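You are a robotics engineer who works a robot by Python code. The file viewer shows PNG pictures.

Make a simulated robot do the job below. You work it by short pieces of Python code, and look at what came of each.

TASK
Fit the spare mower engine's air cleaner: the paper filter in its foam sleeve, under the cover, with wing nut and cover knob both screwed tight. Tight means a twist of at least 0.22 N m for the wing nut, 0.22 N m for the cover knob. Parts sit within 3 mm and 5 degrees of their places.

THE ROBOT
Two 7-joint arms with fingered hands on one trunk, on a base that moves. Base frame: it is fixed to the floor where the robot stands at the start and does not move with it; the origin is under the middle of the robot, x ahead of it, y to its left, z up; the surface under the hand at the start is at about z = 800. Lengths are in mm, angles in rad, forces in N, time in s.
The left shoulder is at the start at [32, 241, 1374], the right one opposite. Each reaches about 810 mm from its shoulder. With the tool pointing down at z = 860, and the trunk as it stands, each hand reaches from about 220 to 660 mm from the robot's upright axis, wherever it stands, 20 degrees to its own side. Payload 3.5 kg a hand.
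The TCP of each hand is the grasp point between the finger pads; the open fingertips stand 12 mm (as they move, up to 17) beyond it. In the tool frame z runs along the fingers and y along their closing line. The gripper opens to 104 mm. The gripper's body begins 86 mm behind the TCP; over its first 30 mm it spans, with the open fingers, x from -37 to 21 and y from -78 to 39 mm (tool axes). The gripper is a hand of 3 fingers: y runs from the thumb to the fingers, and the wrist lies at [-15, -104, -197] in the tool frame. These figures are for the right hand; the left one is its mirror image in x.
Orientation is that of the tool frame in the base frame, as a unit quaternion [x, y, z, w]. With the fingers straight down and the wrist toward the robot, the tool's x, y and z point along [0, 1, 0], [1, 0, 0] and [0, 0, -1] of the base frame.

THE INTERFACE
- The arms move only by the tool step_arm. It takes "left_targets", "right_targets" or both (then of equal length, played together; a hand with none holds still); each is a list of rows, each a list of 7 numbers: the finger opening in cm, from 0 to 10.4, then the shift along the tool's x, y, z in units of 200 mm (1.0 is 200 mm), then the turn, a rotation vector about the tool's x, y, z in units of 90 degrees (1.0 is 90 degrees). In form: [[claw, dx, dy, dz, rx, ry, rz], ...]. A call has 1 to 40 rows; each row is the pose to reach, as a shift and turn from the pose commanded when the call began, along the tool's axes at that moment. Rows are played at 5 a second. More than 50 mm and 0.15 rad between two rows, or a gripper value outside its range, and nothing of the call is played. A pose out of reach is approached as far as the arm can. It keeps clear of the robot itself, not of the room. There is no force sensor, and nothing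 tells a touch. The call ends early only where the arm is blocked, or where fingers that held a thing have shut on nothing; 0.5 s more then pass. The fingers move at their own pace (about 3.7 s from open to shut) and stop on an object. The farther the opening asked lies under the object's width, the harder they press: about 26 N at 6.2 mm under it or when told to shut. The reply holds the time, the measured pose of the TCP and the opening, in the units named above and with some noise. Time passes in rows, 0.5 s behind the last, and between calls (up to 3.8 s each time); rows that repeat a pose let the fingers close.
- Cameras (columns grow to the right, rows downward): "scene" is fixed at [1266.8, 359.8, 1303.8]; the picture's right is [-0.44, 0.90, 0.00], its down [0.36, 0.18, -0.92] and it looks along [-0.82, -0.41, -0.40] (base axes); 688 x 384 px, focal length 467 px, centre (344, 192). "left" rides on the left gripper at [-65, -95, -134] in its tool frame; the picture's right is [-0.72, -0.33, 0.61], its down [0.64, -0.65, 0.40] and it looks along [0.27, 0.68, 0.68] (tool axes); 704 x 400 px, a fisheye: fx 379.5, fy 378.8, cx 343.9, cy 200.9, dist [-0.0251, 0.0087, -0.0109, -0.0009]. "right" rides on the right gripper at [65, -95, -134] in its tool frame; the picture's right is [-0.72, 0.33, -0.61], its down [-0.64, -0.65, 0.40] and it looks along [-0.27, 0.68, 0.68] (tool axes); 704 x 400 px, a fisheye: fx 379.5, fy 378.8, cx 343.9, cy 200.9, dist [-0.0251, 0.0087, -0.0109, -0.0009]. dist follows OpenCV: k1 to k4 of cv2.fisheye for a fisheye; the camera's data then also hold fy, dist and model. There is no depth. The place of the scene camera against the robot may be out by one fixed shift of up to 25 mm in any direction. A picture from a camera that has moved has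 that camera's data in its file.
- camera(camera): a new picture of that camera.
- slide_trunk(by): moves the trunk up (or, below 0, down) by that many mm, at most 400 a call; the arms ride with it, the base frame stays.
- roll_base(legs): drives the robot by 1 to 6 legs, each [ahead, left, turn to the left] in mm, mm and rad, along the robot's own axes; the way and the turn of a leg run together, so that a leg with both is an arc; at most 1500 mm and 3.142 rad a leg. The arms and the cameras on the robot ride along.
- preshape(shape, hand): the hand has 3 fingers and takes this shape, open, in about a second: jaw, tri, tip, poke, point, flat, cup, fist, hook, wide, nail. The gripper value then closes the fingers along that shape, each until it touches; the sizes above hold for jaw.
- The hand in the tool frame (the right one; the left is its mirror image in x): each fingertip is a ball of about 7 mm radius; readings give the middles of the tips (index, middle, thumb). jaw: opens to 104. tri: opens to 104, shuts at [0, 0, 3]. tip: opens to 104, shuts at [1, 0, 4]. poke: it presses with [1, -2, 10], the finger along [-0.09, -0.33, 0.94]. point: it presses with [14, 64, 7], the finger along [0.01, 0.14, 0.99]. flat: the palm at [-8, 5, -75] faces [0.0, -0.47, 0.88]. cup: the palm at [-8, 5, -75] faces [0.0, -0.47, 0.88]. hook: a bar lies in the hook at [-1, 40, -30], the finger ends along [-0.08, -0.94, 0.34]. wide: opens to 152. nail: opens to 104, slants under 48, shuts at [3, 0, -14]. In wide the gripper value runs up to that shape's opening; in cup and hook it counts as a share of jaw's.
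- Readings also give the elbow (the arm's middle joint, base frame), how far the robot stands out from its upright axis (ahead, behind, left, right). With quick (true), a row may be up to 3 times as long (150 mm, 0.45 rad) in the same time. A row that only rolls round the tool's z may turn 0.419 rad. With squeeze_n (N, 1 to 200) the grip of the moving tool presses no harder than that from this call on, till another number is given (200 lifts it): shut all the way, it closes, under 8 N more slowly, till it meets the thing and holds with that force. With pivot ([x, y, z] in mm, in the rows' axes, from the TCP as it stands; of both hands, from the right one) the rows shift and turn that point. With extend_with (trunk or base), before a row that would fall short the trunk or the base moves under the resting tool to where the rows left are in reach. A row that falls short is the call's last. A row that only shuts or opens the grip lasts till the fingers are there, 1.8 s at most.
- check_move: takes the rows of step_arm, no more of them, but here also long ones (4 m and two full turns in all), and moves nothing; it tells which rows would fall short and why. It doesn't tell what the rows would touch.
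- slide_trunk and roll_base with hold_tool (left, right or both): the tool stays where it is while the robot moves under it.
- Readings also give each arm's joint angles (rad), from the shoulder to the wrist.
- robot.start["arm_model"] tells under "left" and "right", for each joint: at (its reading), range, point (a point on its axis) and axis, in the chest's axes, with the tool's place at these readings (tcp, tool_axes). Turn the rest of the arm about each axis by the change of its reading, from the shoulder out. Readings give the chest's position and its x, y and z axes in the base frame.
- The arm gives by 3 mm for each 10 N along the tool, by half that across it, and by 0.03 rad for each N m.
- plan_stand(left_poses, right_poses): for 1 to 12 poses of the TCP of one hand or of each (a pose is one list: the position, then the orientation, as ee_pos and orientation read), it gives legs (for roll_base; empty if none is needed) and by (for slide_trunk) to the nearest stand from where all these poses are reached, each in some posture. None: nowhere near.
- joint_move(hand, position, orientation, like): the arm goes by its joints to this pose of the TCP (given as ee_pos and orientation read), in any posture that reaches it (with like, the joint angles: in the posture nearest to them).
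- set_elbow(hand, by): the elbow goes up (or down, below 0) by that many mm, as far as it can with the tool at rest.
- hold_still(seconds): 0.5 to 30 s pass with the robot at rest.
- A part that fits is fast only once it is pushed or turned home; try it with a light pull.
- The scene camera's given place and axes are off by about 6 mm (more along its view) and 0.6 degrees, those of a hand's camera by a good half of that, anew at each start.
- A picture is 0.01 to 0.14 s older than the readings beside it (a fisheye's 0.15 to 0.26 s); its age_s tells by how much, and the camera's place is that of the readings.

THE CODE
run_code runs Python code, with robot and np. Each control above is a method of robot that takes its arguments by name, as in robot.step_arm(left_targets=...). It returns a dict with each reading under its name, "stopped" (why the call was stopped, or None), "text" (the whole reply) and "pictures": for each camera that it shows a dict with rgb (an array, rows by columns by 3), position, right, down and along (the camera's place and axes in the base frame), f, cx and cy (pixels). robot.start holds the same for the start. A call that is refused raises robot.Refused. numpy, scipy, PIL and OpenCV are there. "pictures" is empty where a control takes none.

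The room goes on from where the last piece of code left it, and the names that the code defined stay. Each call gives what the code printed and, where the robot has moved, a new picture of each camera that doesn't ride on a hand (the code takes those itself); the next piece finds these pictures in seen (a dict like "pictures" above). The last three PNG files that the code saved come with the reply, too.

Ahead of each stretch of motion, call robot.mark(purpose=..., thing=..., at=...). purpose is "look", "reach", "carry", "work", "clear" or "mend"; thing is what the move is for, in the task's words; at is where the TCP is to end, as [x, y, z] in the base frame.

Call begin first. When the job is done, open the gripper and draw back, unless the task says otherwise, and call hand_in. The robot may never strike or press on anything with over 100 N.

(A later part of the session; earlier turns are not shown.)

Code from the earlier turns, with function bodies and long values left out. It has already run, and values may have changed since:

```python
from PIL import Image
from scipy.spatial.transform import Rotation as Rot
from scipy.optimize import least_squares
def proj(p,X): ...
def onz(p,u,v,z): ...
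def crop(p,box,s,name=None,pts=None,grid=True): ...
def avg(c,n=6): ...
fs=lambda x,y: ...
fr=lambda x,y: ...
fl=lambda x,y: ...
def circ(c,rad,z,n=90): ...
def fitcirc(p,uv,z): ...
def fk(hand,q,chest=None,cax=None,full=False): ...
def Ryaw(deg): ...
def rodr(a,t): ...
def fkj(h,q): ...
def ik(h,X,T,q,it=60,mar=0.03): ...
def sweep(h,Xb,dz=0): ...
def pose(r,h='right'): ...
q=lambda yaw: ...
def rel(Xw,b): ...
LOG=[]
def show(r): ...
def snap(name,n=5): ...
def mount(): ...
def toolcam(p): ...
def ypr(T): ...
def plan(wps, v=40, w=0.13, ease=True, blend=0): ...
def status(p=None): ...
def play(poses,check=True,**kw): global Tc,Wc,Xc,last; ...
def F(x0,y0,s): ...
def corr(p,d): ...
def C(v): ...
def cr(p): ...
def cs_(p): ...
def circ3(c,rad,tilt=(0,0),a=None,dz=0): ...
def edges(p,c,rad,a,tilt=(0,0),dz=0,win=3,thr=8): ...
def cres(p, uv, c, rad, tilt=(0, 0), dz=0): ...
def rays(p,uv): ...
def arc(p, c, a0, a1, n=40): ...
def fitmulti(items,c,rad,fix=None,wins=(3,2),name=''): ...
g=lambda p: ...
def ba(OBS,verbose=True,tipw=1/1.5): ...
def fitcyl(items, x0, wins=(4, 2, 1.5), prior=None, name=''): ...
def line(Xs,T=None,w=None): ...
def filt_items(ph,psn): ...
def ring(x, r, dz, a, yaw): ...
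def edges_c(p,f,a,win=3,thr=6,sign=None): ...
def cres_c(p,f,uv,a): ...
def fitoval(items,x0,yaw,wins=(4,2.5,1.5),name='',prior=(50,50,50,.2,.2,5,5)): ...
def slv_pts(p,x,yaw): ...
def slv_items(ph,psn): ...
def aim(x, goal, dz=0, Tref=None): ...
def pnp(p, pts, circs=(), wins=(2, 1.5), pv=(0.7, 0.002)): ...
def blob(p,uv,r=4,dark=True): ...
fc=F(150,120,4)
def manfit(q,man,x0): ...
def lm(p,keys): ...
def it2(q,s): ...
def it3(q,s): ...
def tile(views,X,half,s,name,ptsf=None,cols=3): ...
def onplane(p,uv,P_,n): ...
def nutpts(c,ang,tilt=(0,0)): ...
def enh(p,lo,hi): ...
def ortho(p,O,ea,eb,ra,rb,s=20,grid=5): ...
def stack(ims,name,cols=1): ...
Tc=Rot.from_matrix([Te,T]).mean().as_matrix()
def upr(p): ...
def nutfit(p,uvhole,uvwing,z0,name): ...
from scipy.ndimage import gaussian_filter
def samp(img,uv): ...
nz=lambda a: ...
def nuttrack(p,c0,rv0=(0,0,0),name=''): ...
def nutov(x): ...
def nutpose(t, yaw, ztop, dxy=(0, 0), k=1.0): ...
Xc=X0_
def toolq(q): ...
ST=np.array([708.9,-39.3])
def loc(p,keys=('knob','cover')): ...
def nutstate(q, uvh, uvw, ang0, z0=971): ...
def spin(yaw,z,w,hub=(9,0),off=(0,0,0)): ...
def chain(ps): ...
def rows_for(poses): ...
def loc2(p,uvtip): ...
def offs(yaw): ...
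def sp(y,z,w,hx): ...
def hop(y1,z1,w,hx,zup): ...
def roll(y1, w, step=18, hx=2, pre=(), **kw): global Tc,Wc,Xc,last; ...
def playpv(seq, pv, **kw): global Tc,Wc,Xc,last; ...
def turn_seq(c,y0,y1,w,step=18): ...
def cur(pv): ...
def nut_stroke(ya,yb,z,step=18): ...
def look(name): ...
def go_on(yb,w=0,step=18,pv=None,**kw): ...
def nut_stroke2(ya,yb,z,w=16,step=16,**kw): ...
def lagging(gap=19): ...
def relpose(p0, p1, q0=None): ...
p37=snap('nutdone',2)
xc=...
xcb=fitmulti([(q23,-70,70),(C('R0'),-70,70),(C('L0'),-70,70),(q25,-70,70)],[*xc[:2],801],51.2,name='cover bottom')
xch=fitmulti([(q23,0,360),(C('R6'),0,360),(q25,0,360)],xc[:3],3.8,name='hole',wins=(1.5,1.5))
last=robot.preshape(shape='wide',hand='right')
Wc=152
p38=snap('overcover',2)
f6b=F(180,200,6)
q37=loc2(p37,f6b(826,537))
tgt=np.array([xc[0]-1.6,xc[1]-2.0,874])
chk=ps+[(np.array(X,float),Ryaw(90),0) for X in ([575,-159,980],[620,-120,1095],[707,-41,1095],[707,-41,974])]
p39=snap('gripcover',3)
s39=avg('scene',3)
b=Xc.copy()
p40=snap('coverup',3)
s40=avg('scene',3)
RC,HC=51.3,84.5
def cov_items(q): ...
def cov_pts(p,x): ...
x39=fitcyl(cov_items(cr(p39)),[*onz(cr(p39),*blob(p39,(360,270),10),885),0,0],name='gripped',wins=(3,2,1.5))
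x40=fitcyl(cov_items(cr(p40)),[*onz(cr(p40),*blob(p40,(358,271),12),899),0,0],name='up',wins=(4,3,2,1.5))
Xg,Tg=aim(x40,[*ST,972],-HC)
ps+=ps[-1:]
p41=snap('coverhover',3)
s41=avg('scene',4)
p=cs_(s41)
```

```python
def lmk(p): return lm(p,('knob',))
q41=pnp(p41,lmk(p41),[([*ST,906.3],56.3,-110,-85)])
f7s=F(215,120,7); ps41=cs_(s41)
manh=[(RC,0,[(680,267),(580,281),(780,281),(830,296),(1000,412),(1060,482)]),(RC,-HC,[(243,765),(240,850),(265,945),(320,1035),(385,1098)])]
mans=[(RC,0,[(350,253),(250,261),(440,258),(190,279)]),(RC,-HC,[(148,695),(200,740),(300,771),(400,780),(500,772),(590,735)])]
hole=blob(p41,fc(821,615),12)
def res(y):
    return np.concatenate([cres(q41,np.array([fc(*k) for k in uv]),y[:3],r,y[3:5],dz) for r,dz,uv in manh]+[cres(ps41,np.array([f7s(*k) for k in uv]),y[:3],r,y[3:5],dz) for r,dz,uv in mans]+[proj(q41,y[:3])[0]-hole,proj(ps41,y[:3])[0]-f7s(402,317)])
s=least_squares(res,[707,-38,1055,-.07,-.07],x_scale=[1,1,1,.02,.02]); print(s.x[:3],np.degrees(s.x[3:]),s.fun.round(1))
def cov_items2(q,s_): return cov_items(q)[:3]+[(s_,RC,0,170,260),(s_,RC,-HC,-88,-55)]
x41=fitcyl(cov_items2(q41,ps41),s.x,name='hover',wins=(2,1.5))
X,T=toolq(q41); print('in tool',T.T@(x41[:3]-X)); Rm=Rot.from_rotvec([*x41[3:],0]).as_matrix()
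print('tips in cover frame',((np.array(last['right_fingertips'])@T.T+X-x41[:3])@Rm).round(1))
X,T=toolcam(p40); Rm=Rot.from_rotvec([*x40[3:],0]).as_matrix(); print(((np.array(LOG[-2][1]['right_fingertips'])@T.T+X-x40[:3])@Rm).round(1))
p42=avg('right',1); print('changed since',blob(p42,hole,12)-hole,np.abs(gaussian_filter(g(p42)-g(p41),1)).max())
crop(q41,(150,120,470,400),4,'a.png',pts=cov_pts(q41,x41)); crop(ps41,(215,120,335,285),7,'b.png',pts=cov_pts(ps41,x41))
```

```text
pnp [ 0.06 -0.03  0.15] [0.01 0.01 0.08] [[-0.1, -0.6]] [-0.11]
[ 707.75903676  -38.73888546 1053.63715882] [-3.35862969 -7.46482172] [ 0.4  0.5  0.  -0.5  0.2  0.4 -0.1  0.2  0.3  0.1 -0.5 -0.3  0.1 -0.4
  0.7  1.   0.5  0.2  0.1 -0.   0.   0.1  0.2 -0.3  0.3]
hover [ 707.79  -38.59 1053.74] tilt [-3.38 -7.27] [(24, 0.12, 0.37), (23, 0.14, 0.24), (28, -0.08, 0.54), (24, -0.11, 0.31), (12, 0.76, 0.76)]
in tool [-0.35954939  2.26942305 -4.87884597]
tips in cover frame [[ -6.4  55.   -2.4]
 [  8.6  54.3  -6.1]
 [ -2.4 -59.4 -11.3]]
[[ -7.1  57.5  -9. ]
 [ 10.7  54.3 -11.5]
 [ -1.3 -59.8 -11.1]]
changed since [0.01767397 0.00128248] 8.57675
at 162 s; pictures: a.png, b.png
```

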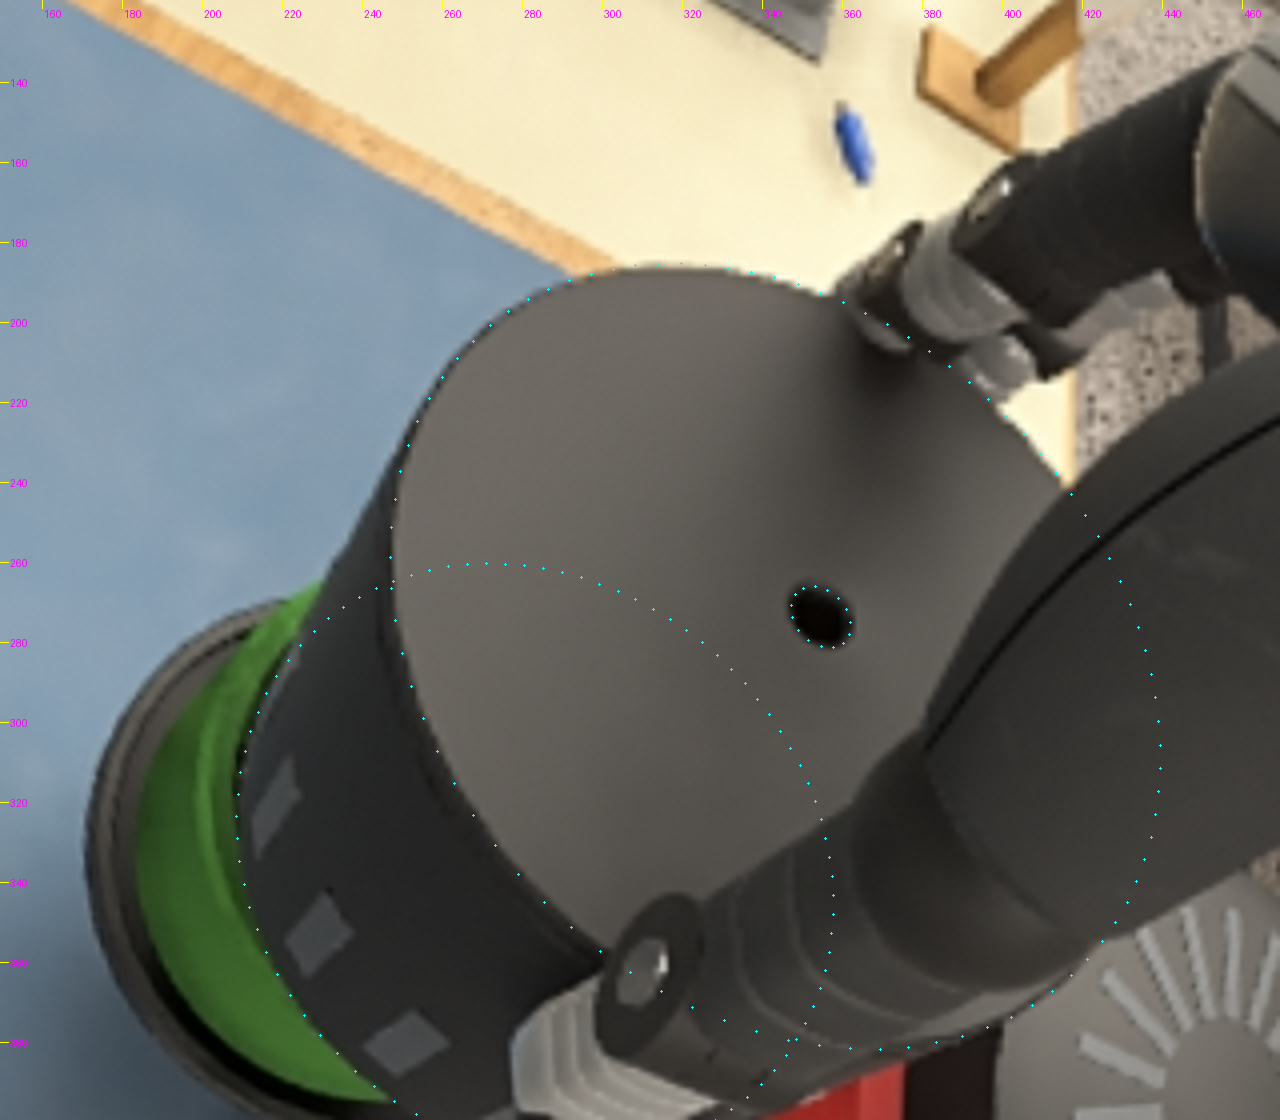

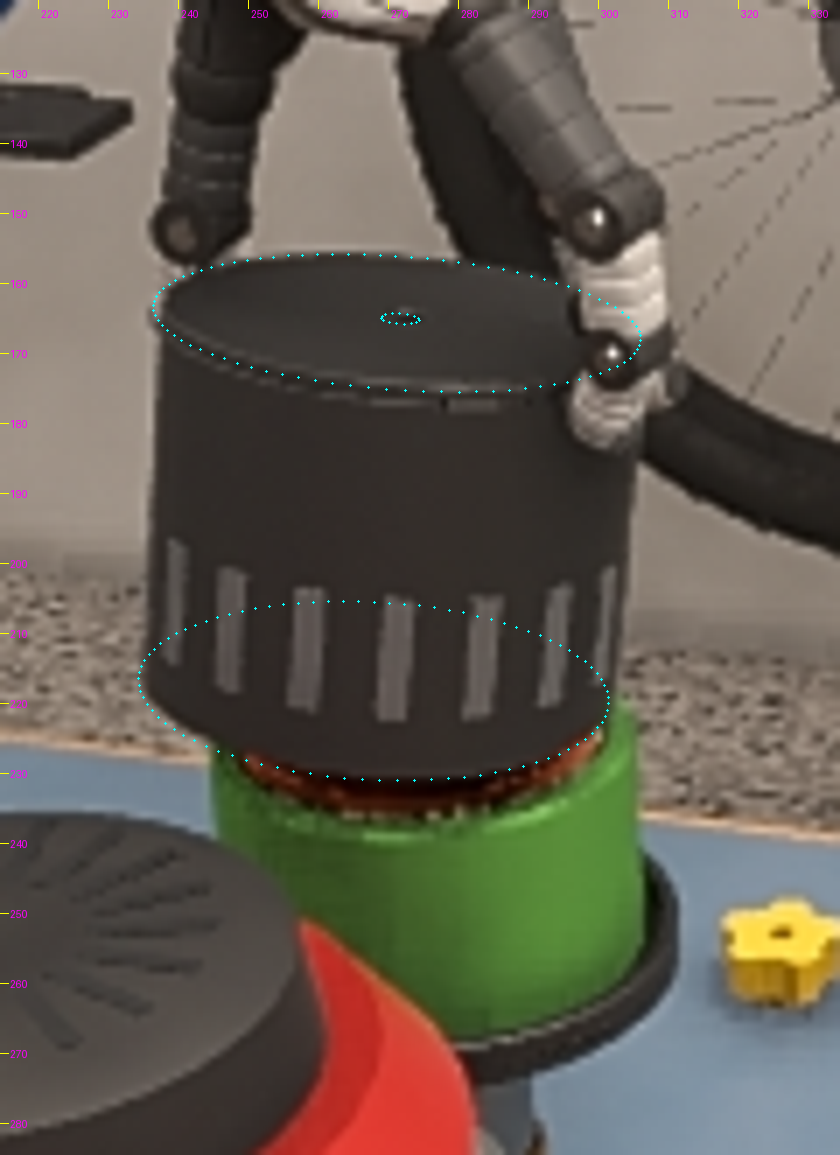

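```python
xx=x41.copy(); xx[3]-=np.radians(.25); xx[4]-=np.radians(.6)
Xg,Tg=aim(xx,[*ST,966],-HC); print(Xg,ypr(Tg))
Th=Tc@Rot.from_rotvec(.5*Rot.from_matrix(Tc.T@Tg).as_rotvec()).as_matrix()
play([((Xc+Xg)/2,Th,0)]+line([Xg+[0,0,-d] for d in (0,6,11,15,19,23,24)],Tg))
p43=snap('coverstart',2); s43=avg('scene',3); status(p43)
q43=pnp(p43,lmk(p43),[([*ST,906.3],56.3,-110,-85)]); ps43=cs_(s43)
x43=fitcyl(cov_items2(q43,ps43),np.r_[ST,942+HC,0,0],name='start',wins=(4,3,2,1.5))
def tipsin(q,x): X,T=toolq(q); Rm=Rot.from_rotvec([*x[3:5],0]).as_matrix(); print('bottom',(x[:3]+Rm@[0,0,-HC]).round(1),'tips in cover frame',((np.array(last['right_fingertips'])@T.T+X-x[:3])@Rm).round(1).tolist())
tipsin(q43,x43)
crop(q43,(150,120,470,400),4,'a.png',pts=cov_pts(q43,x43)); crop(ps43,(215,120,335,285),7,'b.png',pts=cov_pts(ps43,x43))
```

```text
[ 707.9130534   -42.62156787 1044.979315  ] [89.48 12.29  5.2 ]
t 163.8 cmd [ 707.9  -42.6 1021. ] [89.48 12.29  5.2 ] | cam-tool [ 708.4  -41.7 1021.5] [89.56 12.26  5.25] | ee [709.1, -42.4, 1022.6] w 97.4 [[6.4, 58.5, 3.2], [-10.8, 56.5, 4.6], [-1.0, -56.7, 2.1]] q [1.34, 0.946, -1.501, 1.342, 2.217, -1.18, -1.134]
pnp [ 0.52 -0.4   0.01] [-0.05  0.01  0.05] [[-0.2, -0.5]] [-0.54]
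start [ 710.4   -39.22 1026.25] tilt [0.87 1.76] [(29, 0.08, 0.33), (22, 0.03, 0.29), (28, 0.02, 0.46), (26, -0.03, 0.21), (8, 0.72, 0.72)]
bottom [707.8 -37.9 941.8] tips in cover frame [[-7.8, 55.4, -2.4], [8.9, 53.7, -7.0], [-1.0, -59.5, -11.2]]
at 164 s; pictures: scene, a.png, b.png
```

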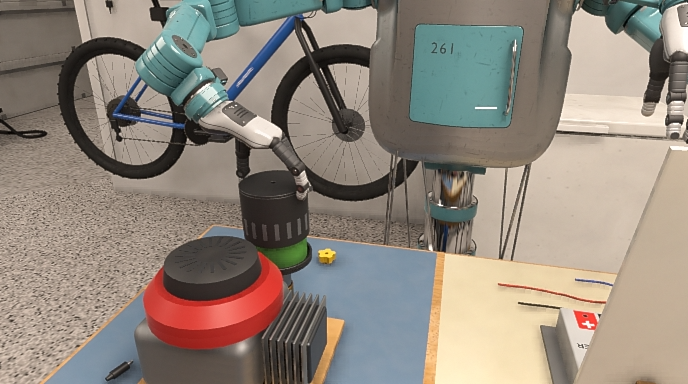

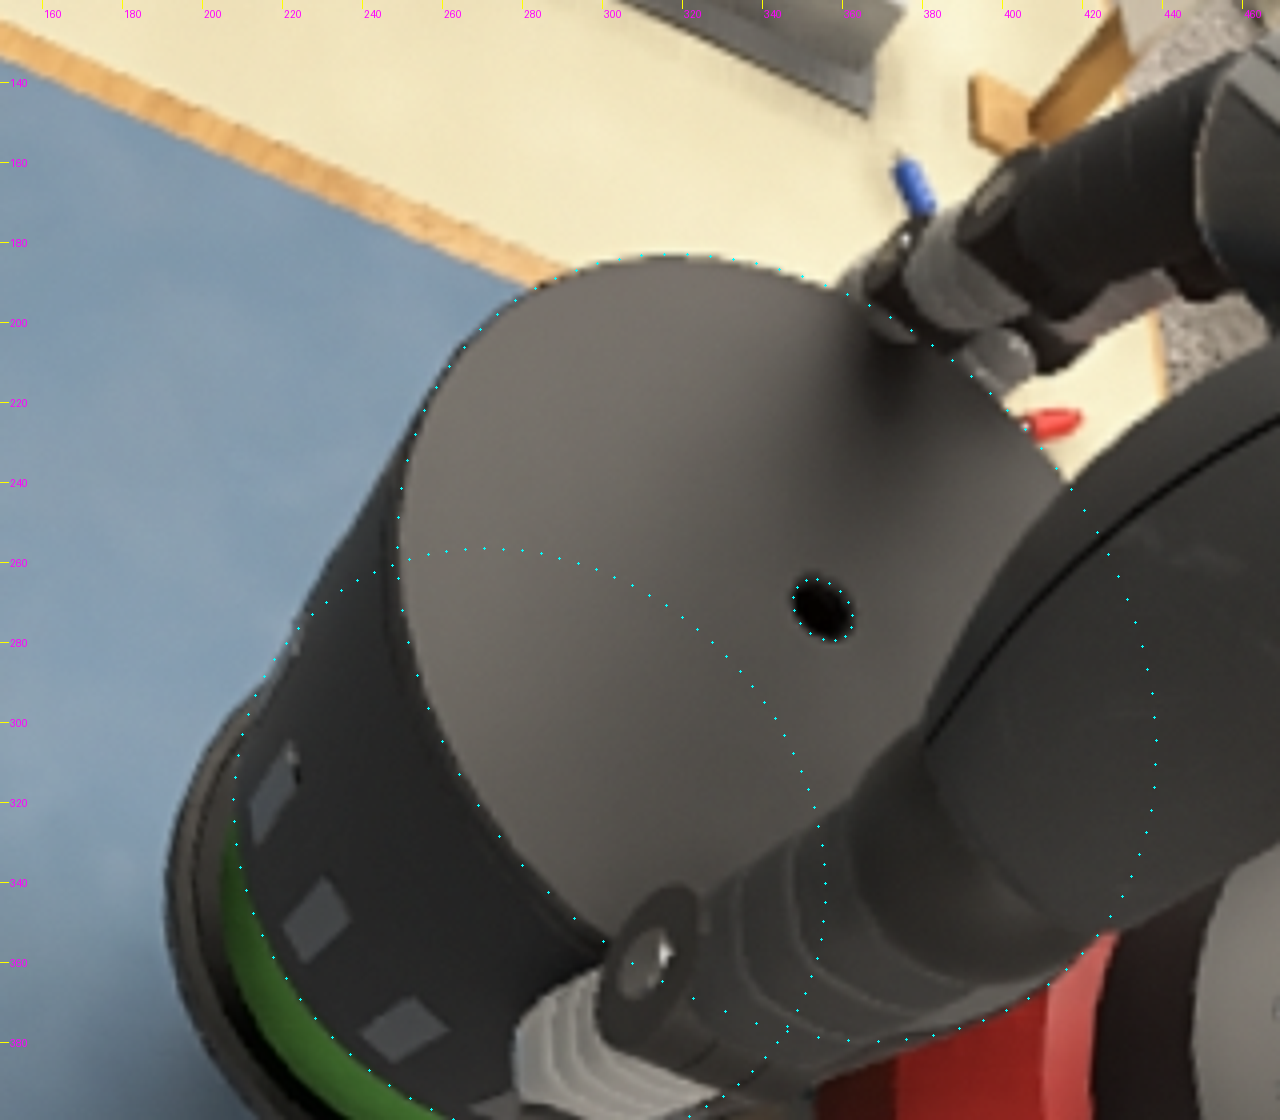

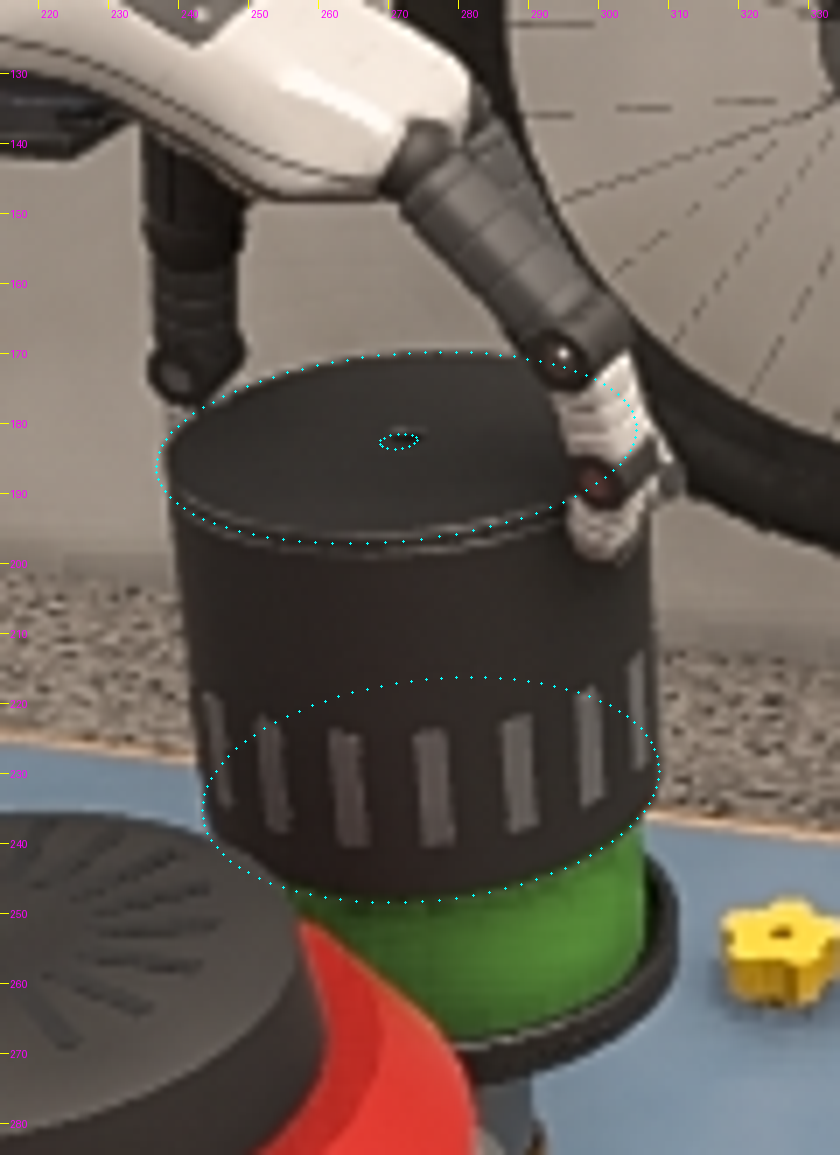

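```python
xx=x43.copy(); xx[3:5]*=.7
Xg,Tg=aim(xx,[*ST,x43[2]],0); print(Xg,ypr(Tg))
play(line([Xg+[0,0,-d] for d in (3,9,15,20,23.5,26,28.5,31,31)],Tg))
p44=snap('covertip',2); s44=avg('scene',3); status(p44)
q44=pnp(p44,lmk(p44),[]); ps44=cs_(s44)
x44=fitcyl(cov_items2(q44,ps44),np.r_[ST,x43[2]-31,0,0],name='tip',wins=(3,2,1.5)); tipsin(q44,x44)
crop(q44,(150,120,470,400),4,'a.png',pts=cov_pts(q44,x44)[:-15]); crop(ps44,(215,140,335,285),8,'b.png',pts=cov_pts(ps44,x44)[:-15])
```

```text
[ 706.53098962  -42.75727754 1020.96364506] [89.58 11.06  4.57]
t 165.7 cmd [706.5 -42.8 990. ] [89.58 11.06  4.57] | cam-tool [705.8 -43.1 989.6] [89.54 11.32  4.58] | ee [705.9, -42.7, 990.9] w 97.5 [[4.7, 58.1, 3.1], [-10.8, 56.5, 4.6], [-0.9, -55.7, 1.9]] q [1.3, 0.934, -1.538, 1.326, 2.213, -1.115, -1.189]
pnp [-0.07  0.3   0.14] [0.04 0.02 0.03] [[0.0, -0.1]] []
tip [707.35 -38.53 994.88] tilt [-0.91  0.12] [(28, -0.03, 0.28), (20, -0.02, 0.11), (22, -0.05, 0.6), (25, 0.06, 0.22), (1, 1.16, 1.16)]
bottom [707.2 -39.9 910.4] tips in cover frame [[-6.4, 54.0, -1.7], [8.5, 52.7, -6.3], [-1.6, -59.3, -12.4]]
at 166 s; pictures: scene, a.png, b.png
```

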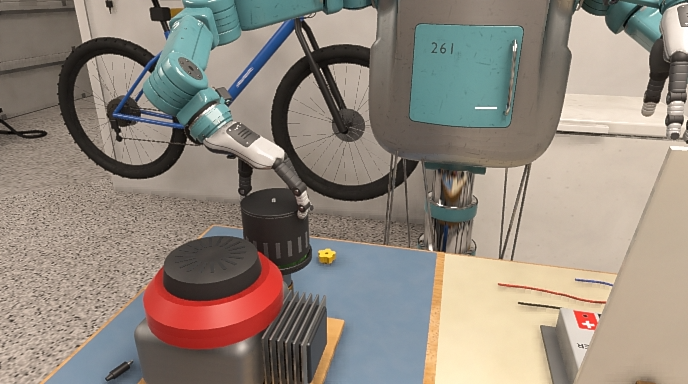

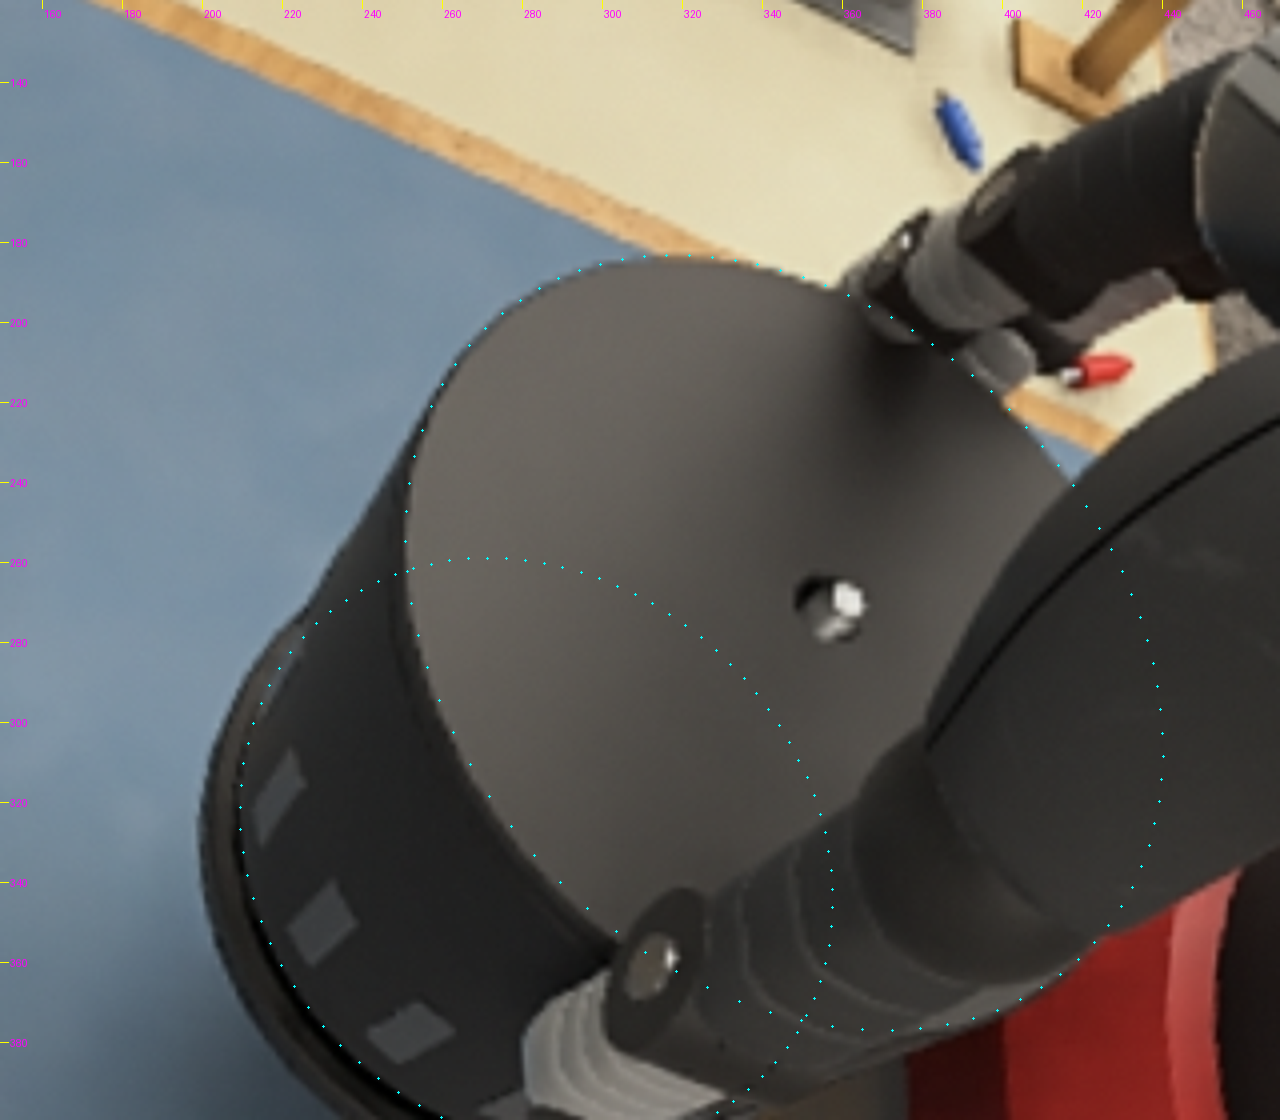

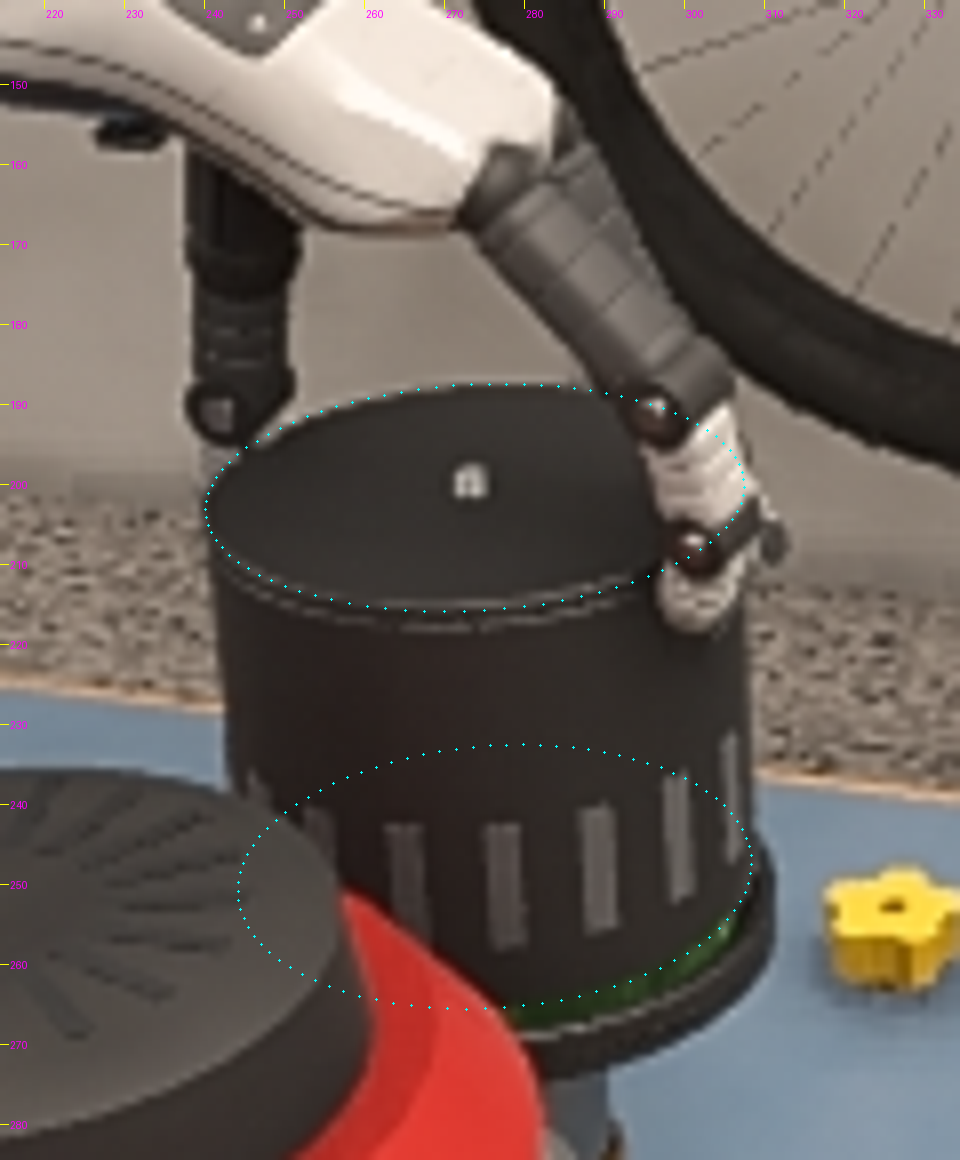

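```python
print(Xc,Wc,ypr(Tc))
```

```text
[706.53098962 -42.75727754 989.96364506] 0 [89.58 11.06  4.57]
at 166 s; pictures: none, as the robot has not moved
```

```python
p45,s45=look('p45')
q=cr(p45); s_=cs_(s45)
x45=fitcyl(cov_items2(q,s_),x44,name='x45')
tipsin(q,x45)
crop(q,(0,0,704,400),2,'a.png',cov_pts(q,x45))
crop(s_,(220,170,340,310),7,'b.png',cov_pts(s_,x45)[::3])
Image.fromarray(s45['rgb']).resize((1376,768),Image.BICUBIC).save('c.png')
```

```text
t 165.7 cmd [706.5 -42.8 990. ] [89.58 11.06  4.57] | cam-tool [705.8 -43.1 989.6] [89.54 11.32  4.58] | ee [705.9, -42.7, 990.9] w 97.5 [[4.7, 58.1, 3.1], [-10.8, 56.5, 4.6], [-0.9, -55.7, 1.9]] q [1.3, 0.934, -1.538, 1.326, 2.213, -1.115, -1.189]
[51. 53. 97. 44. 58. 59. 40. 40. 41. 40. 40. 40. 40.]
x45 [707.23 -39.3  994.63] tilt [-0.59  0.08] [(28, -0.01, 0.29), (20, -0.01, 0.11), (22, 0.08, 0.47), (25, 0.06, 0.17), (1, 1.3, 1.3)]
bottom [707.1 -40.2 910.1] tips in cover frame [[-6.2, 54.3, -2.0], [8.7, 53.0, -6.7], [-1.4, -59.1, -12.0]]
at 166 s; pictures: a.png, b.png, c.png
```

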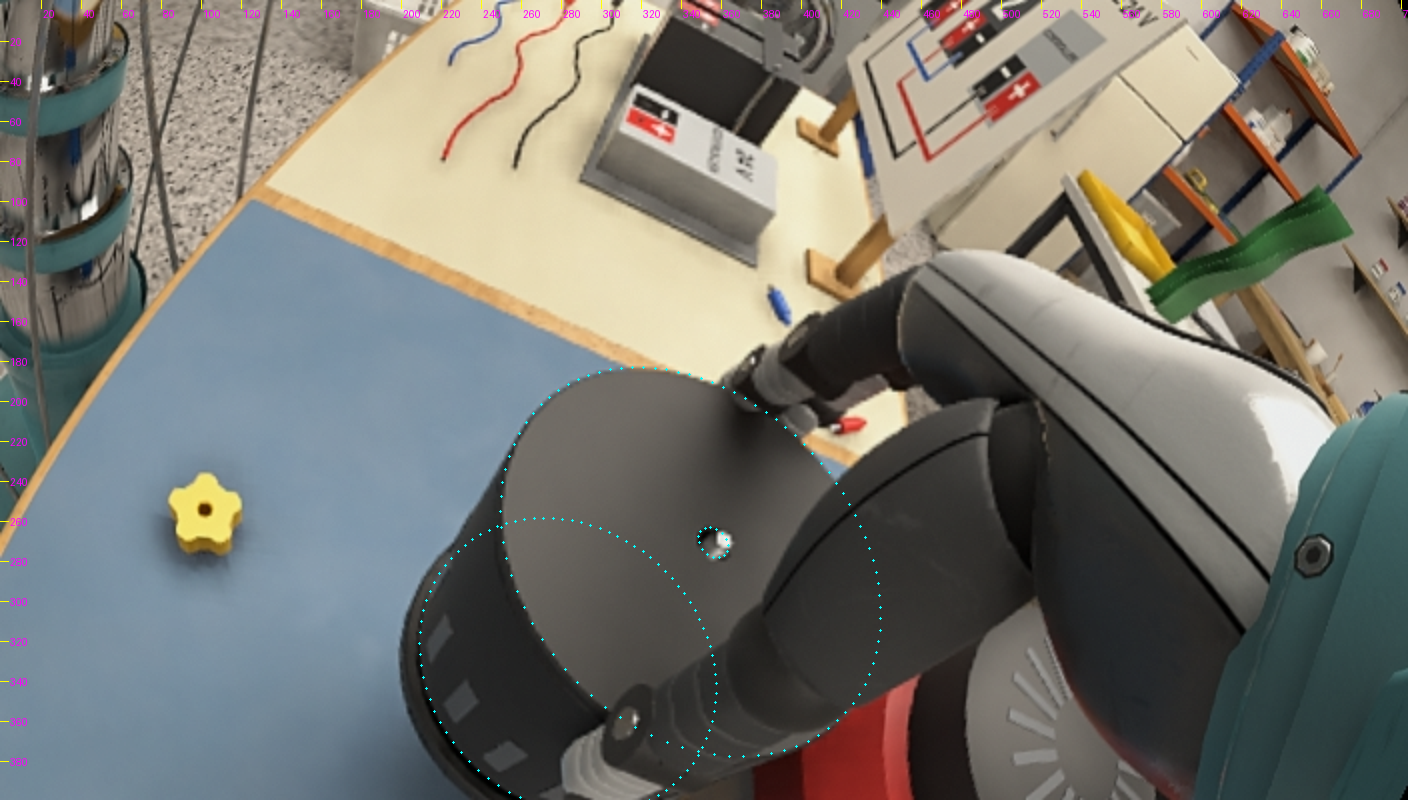

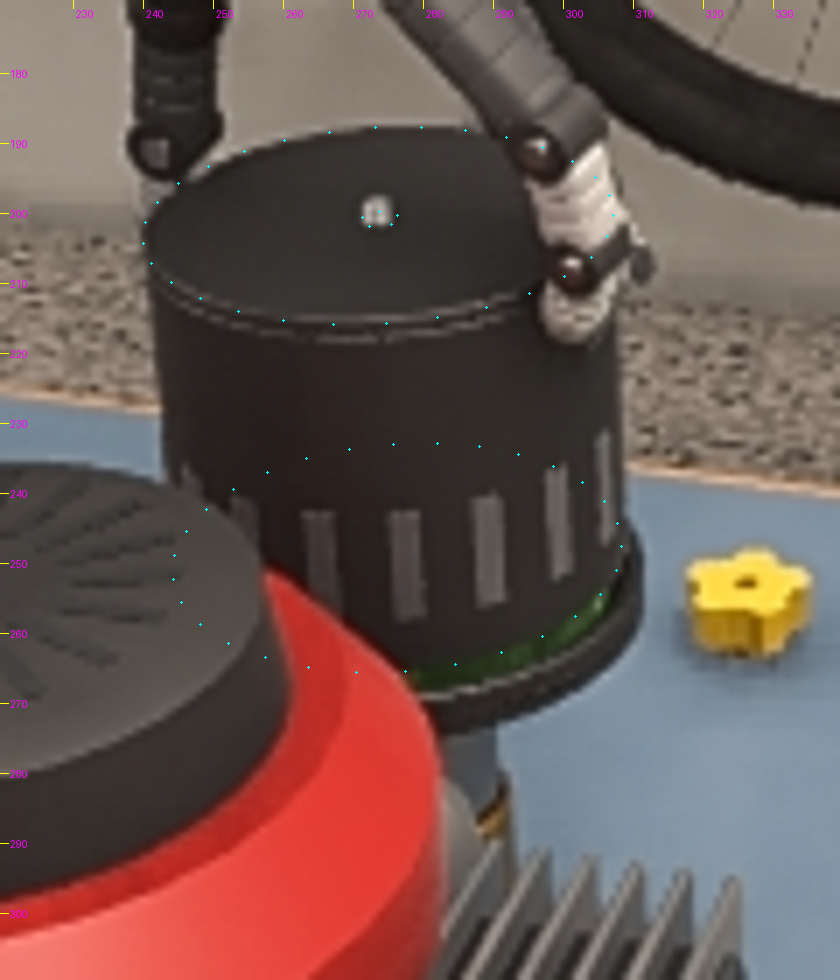

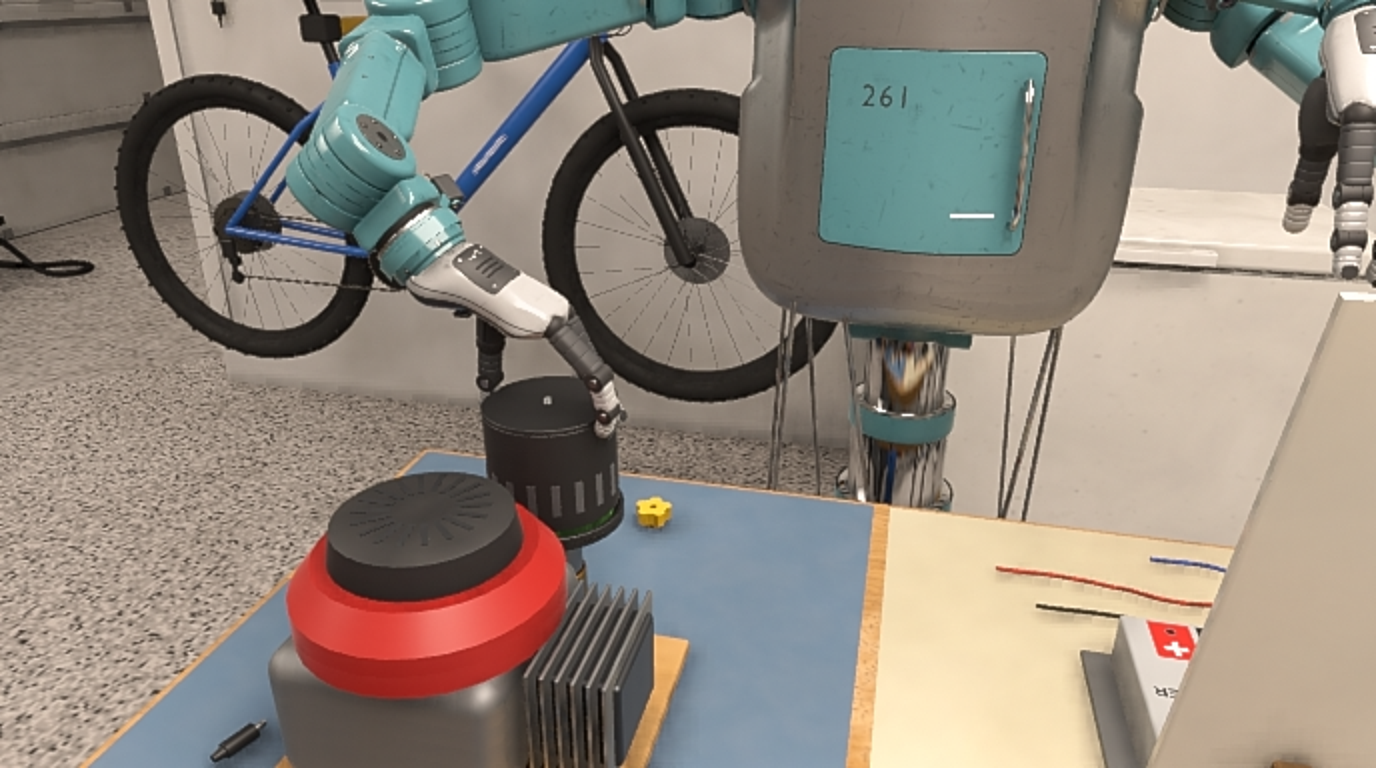

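```python
X0=Xc.copy()
robot.mark(purpose="carry",thing="cover",at=(X0+[1.4,0.2,-10]).round(1).tolist())
play(line([X0+[1.4,0.2,-1.5],X0+[1.4,0.2,-4],X0+[1.4,0.2,-6.5],X0+[1.4,0.2,-8.5],X0+[1.4,0.2,-10],X0+[1.4,0.2,-10]]),squeeze_n=15)
p46,s46=look('p46')
q=cr(p46); s_=cs_(s46)
x46=fitcyl(cov_items2(q,s_)[:4],x45+[1.4,.2,-10,0,0],name='x46')
tipsin(q,x46)
crop(q,(170,150,470,400),4,'a.png',cov_pts(q,x46))
crop(s_,(220,170,340,310),7,'b.png',cov_pts(s_,x46)[::3])
```

```text
t 167.1 cmd [707.9 -42.6 980. ] [89.58 11.06  4.57] | cam-tool [707.3 -43.  979.3] [89.55 11.33  4.43] | ee [706.9, -43.3, 979.9] w 97.6 [[4.9, 59.0, 2.8], [-10.8, 56.5, 4.6], [-0.4, -55.7, 3.1]] q [1.279, 0.916, -1.534, 1.297, 2.213, -1.112, -1.21]
[47. 48. 49. 51. 51. 51. 49. 51. 90. 52. 44. 83. 40.]
x46 [708.16 -39.31 984.26] tilt [-0.29 -0.04] [(28, 0.1, 0.26), (20, 0.18, 0.59), (19, -0.03, 0.51), (24, -0.26, 0.26)]
bottom [708.2 -39.7 899.8] tips in cover frame [[-5.8, 55.3, -2.0], [9.2, 53.1, -7.0], [-1.5, -59.0, -12.6]]
at 167 s; pictures: scene, a.png, b.png
```

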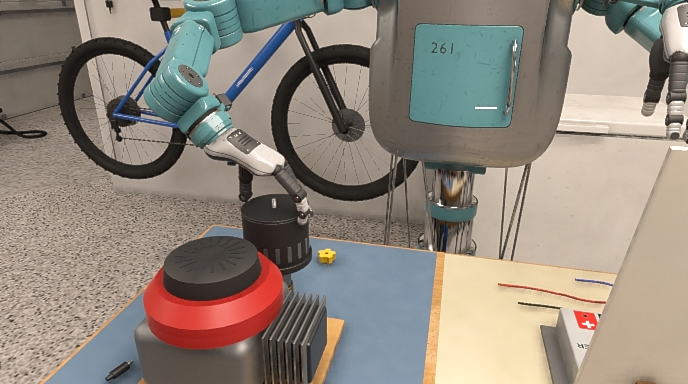

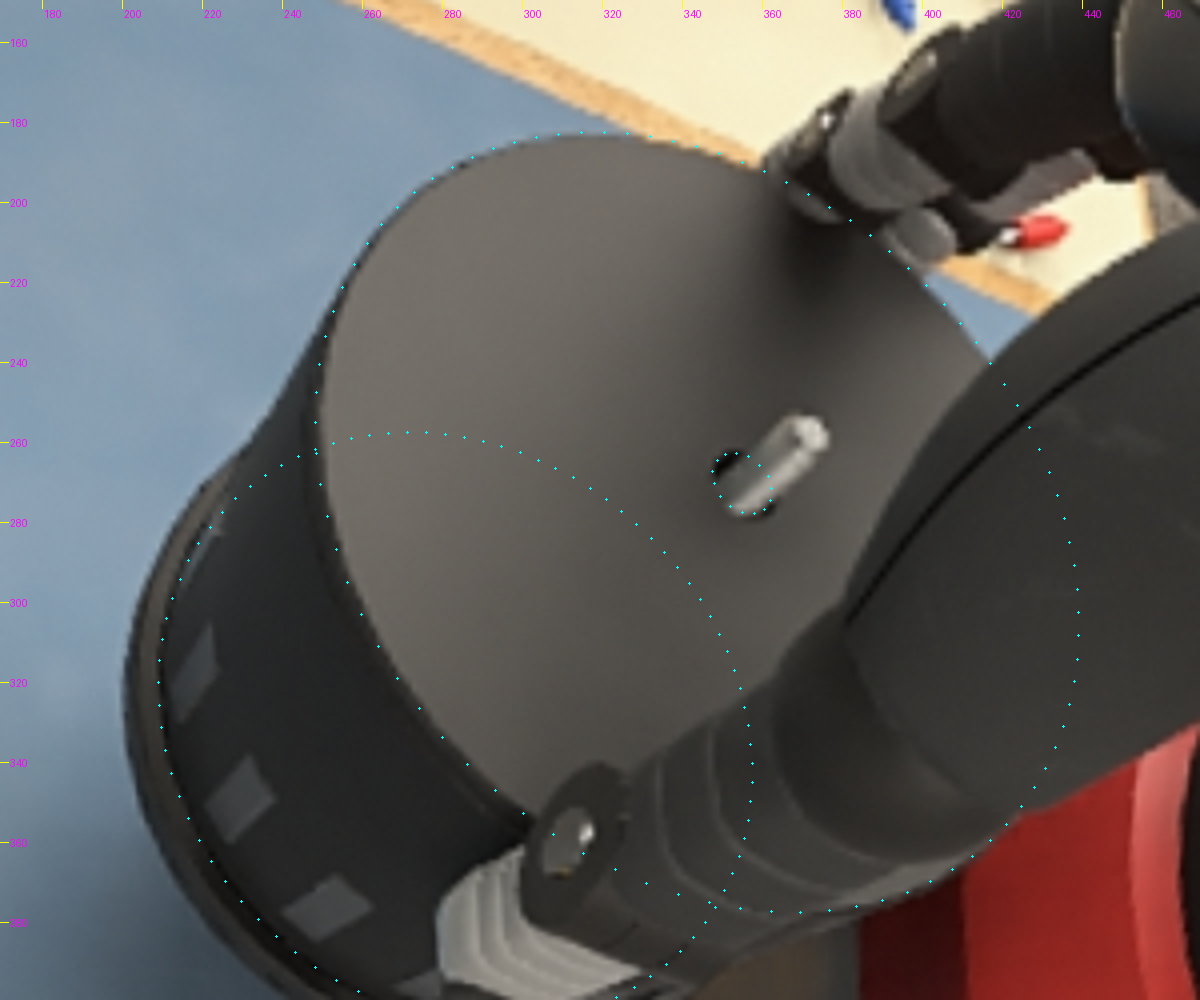

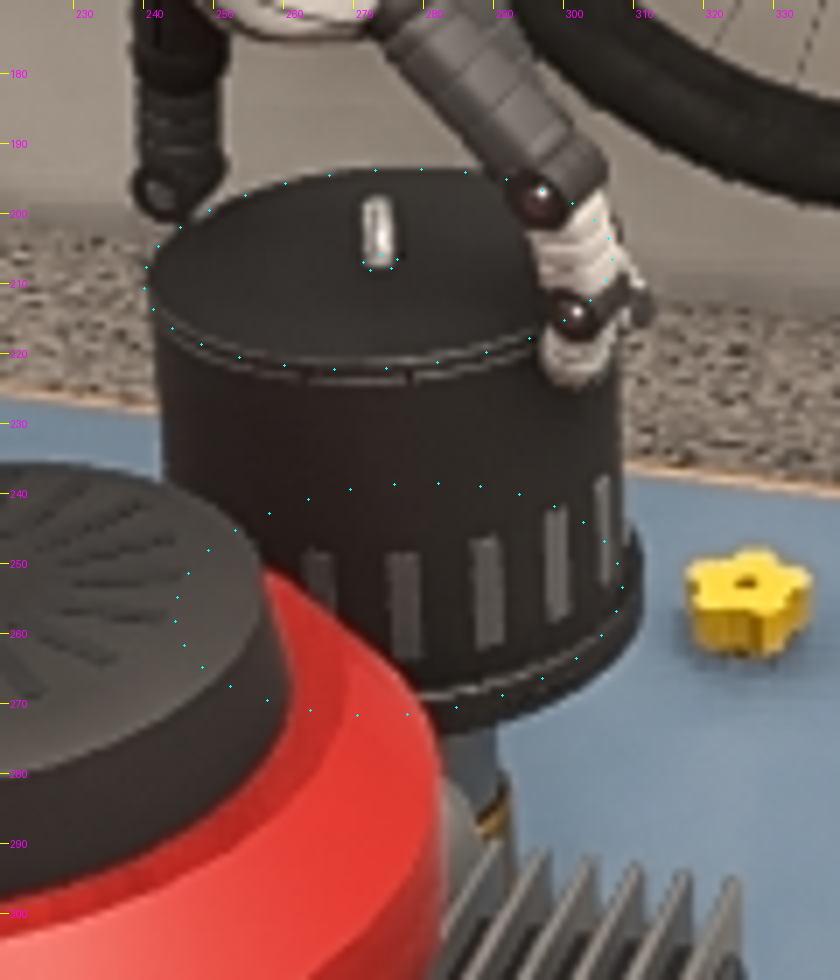

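```python
X0=Xc.copy()
robot.mark(purpose="work",thing="cover",at=(X0+[0.3,0,-2.5]).round(1).tolist())
play(line([X0+[0.3,0,-1.5],X0+[0.3,0,-2.5],X0+[0.3,0,-2.5]]),squeeze_n=15)
p47,s47=look('p47')
q=cr(p47); s_=cs_(s47)
x47=fitcyl(cov_items2(q,s_)[:4],x46+[0,0,-1,0,0],name='x47')
tipsin(q,x47)
crop(q,(170,150,470,400),4,'a.png',cov_pts(q,x47))
stack([crop(s46,(230,180,320,280),7),crop(s47,(230,180,320,280),7)],'b.png',2)
```

```text
t 167.9 cmd [708.2 -42.6 977.5] [89.58 11.06  4.57] | cam-tool [707.6 -42.  979.9] [89.56 11.28  4.44] | ee [707.0, -43.4, 979.4] w 97.7 [[4.9, 59.0, 2.8], [-10.8, 56.5, 4.6], [-0.4, -55.7, 3.1]] q [1.278, 0.915, -1.532, 1.295, 2.213, -1.112, -1.211]
[47. 48. 49. 50. 50. 50. 49. 51. 90. 51. 44. 83. 41.]
x47 [708.54 -38.01 985.03] tilt [-0.66 -0.09] [(30, 0.09, 0.2), (19, 0.13, 0.51), (22, -0.04, 0.44), (26, -0.05, 0.1)]
bottom [708.7 -39.  900.5] tips in cover frame [[-5.8, 55.0, -1.8], [9.2, 52.8, -6.9], [-1.6, -59.2, -13.2]]
at 168 s; pictures: scene, a.png, b.png
```

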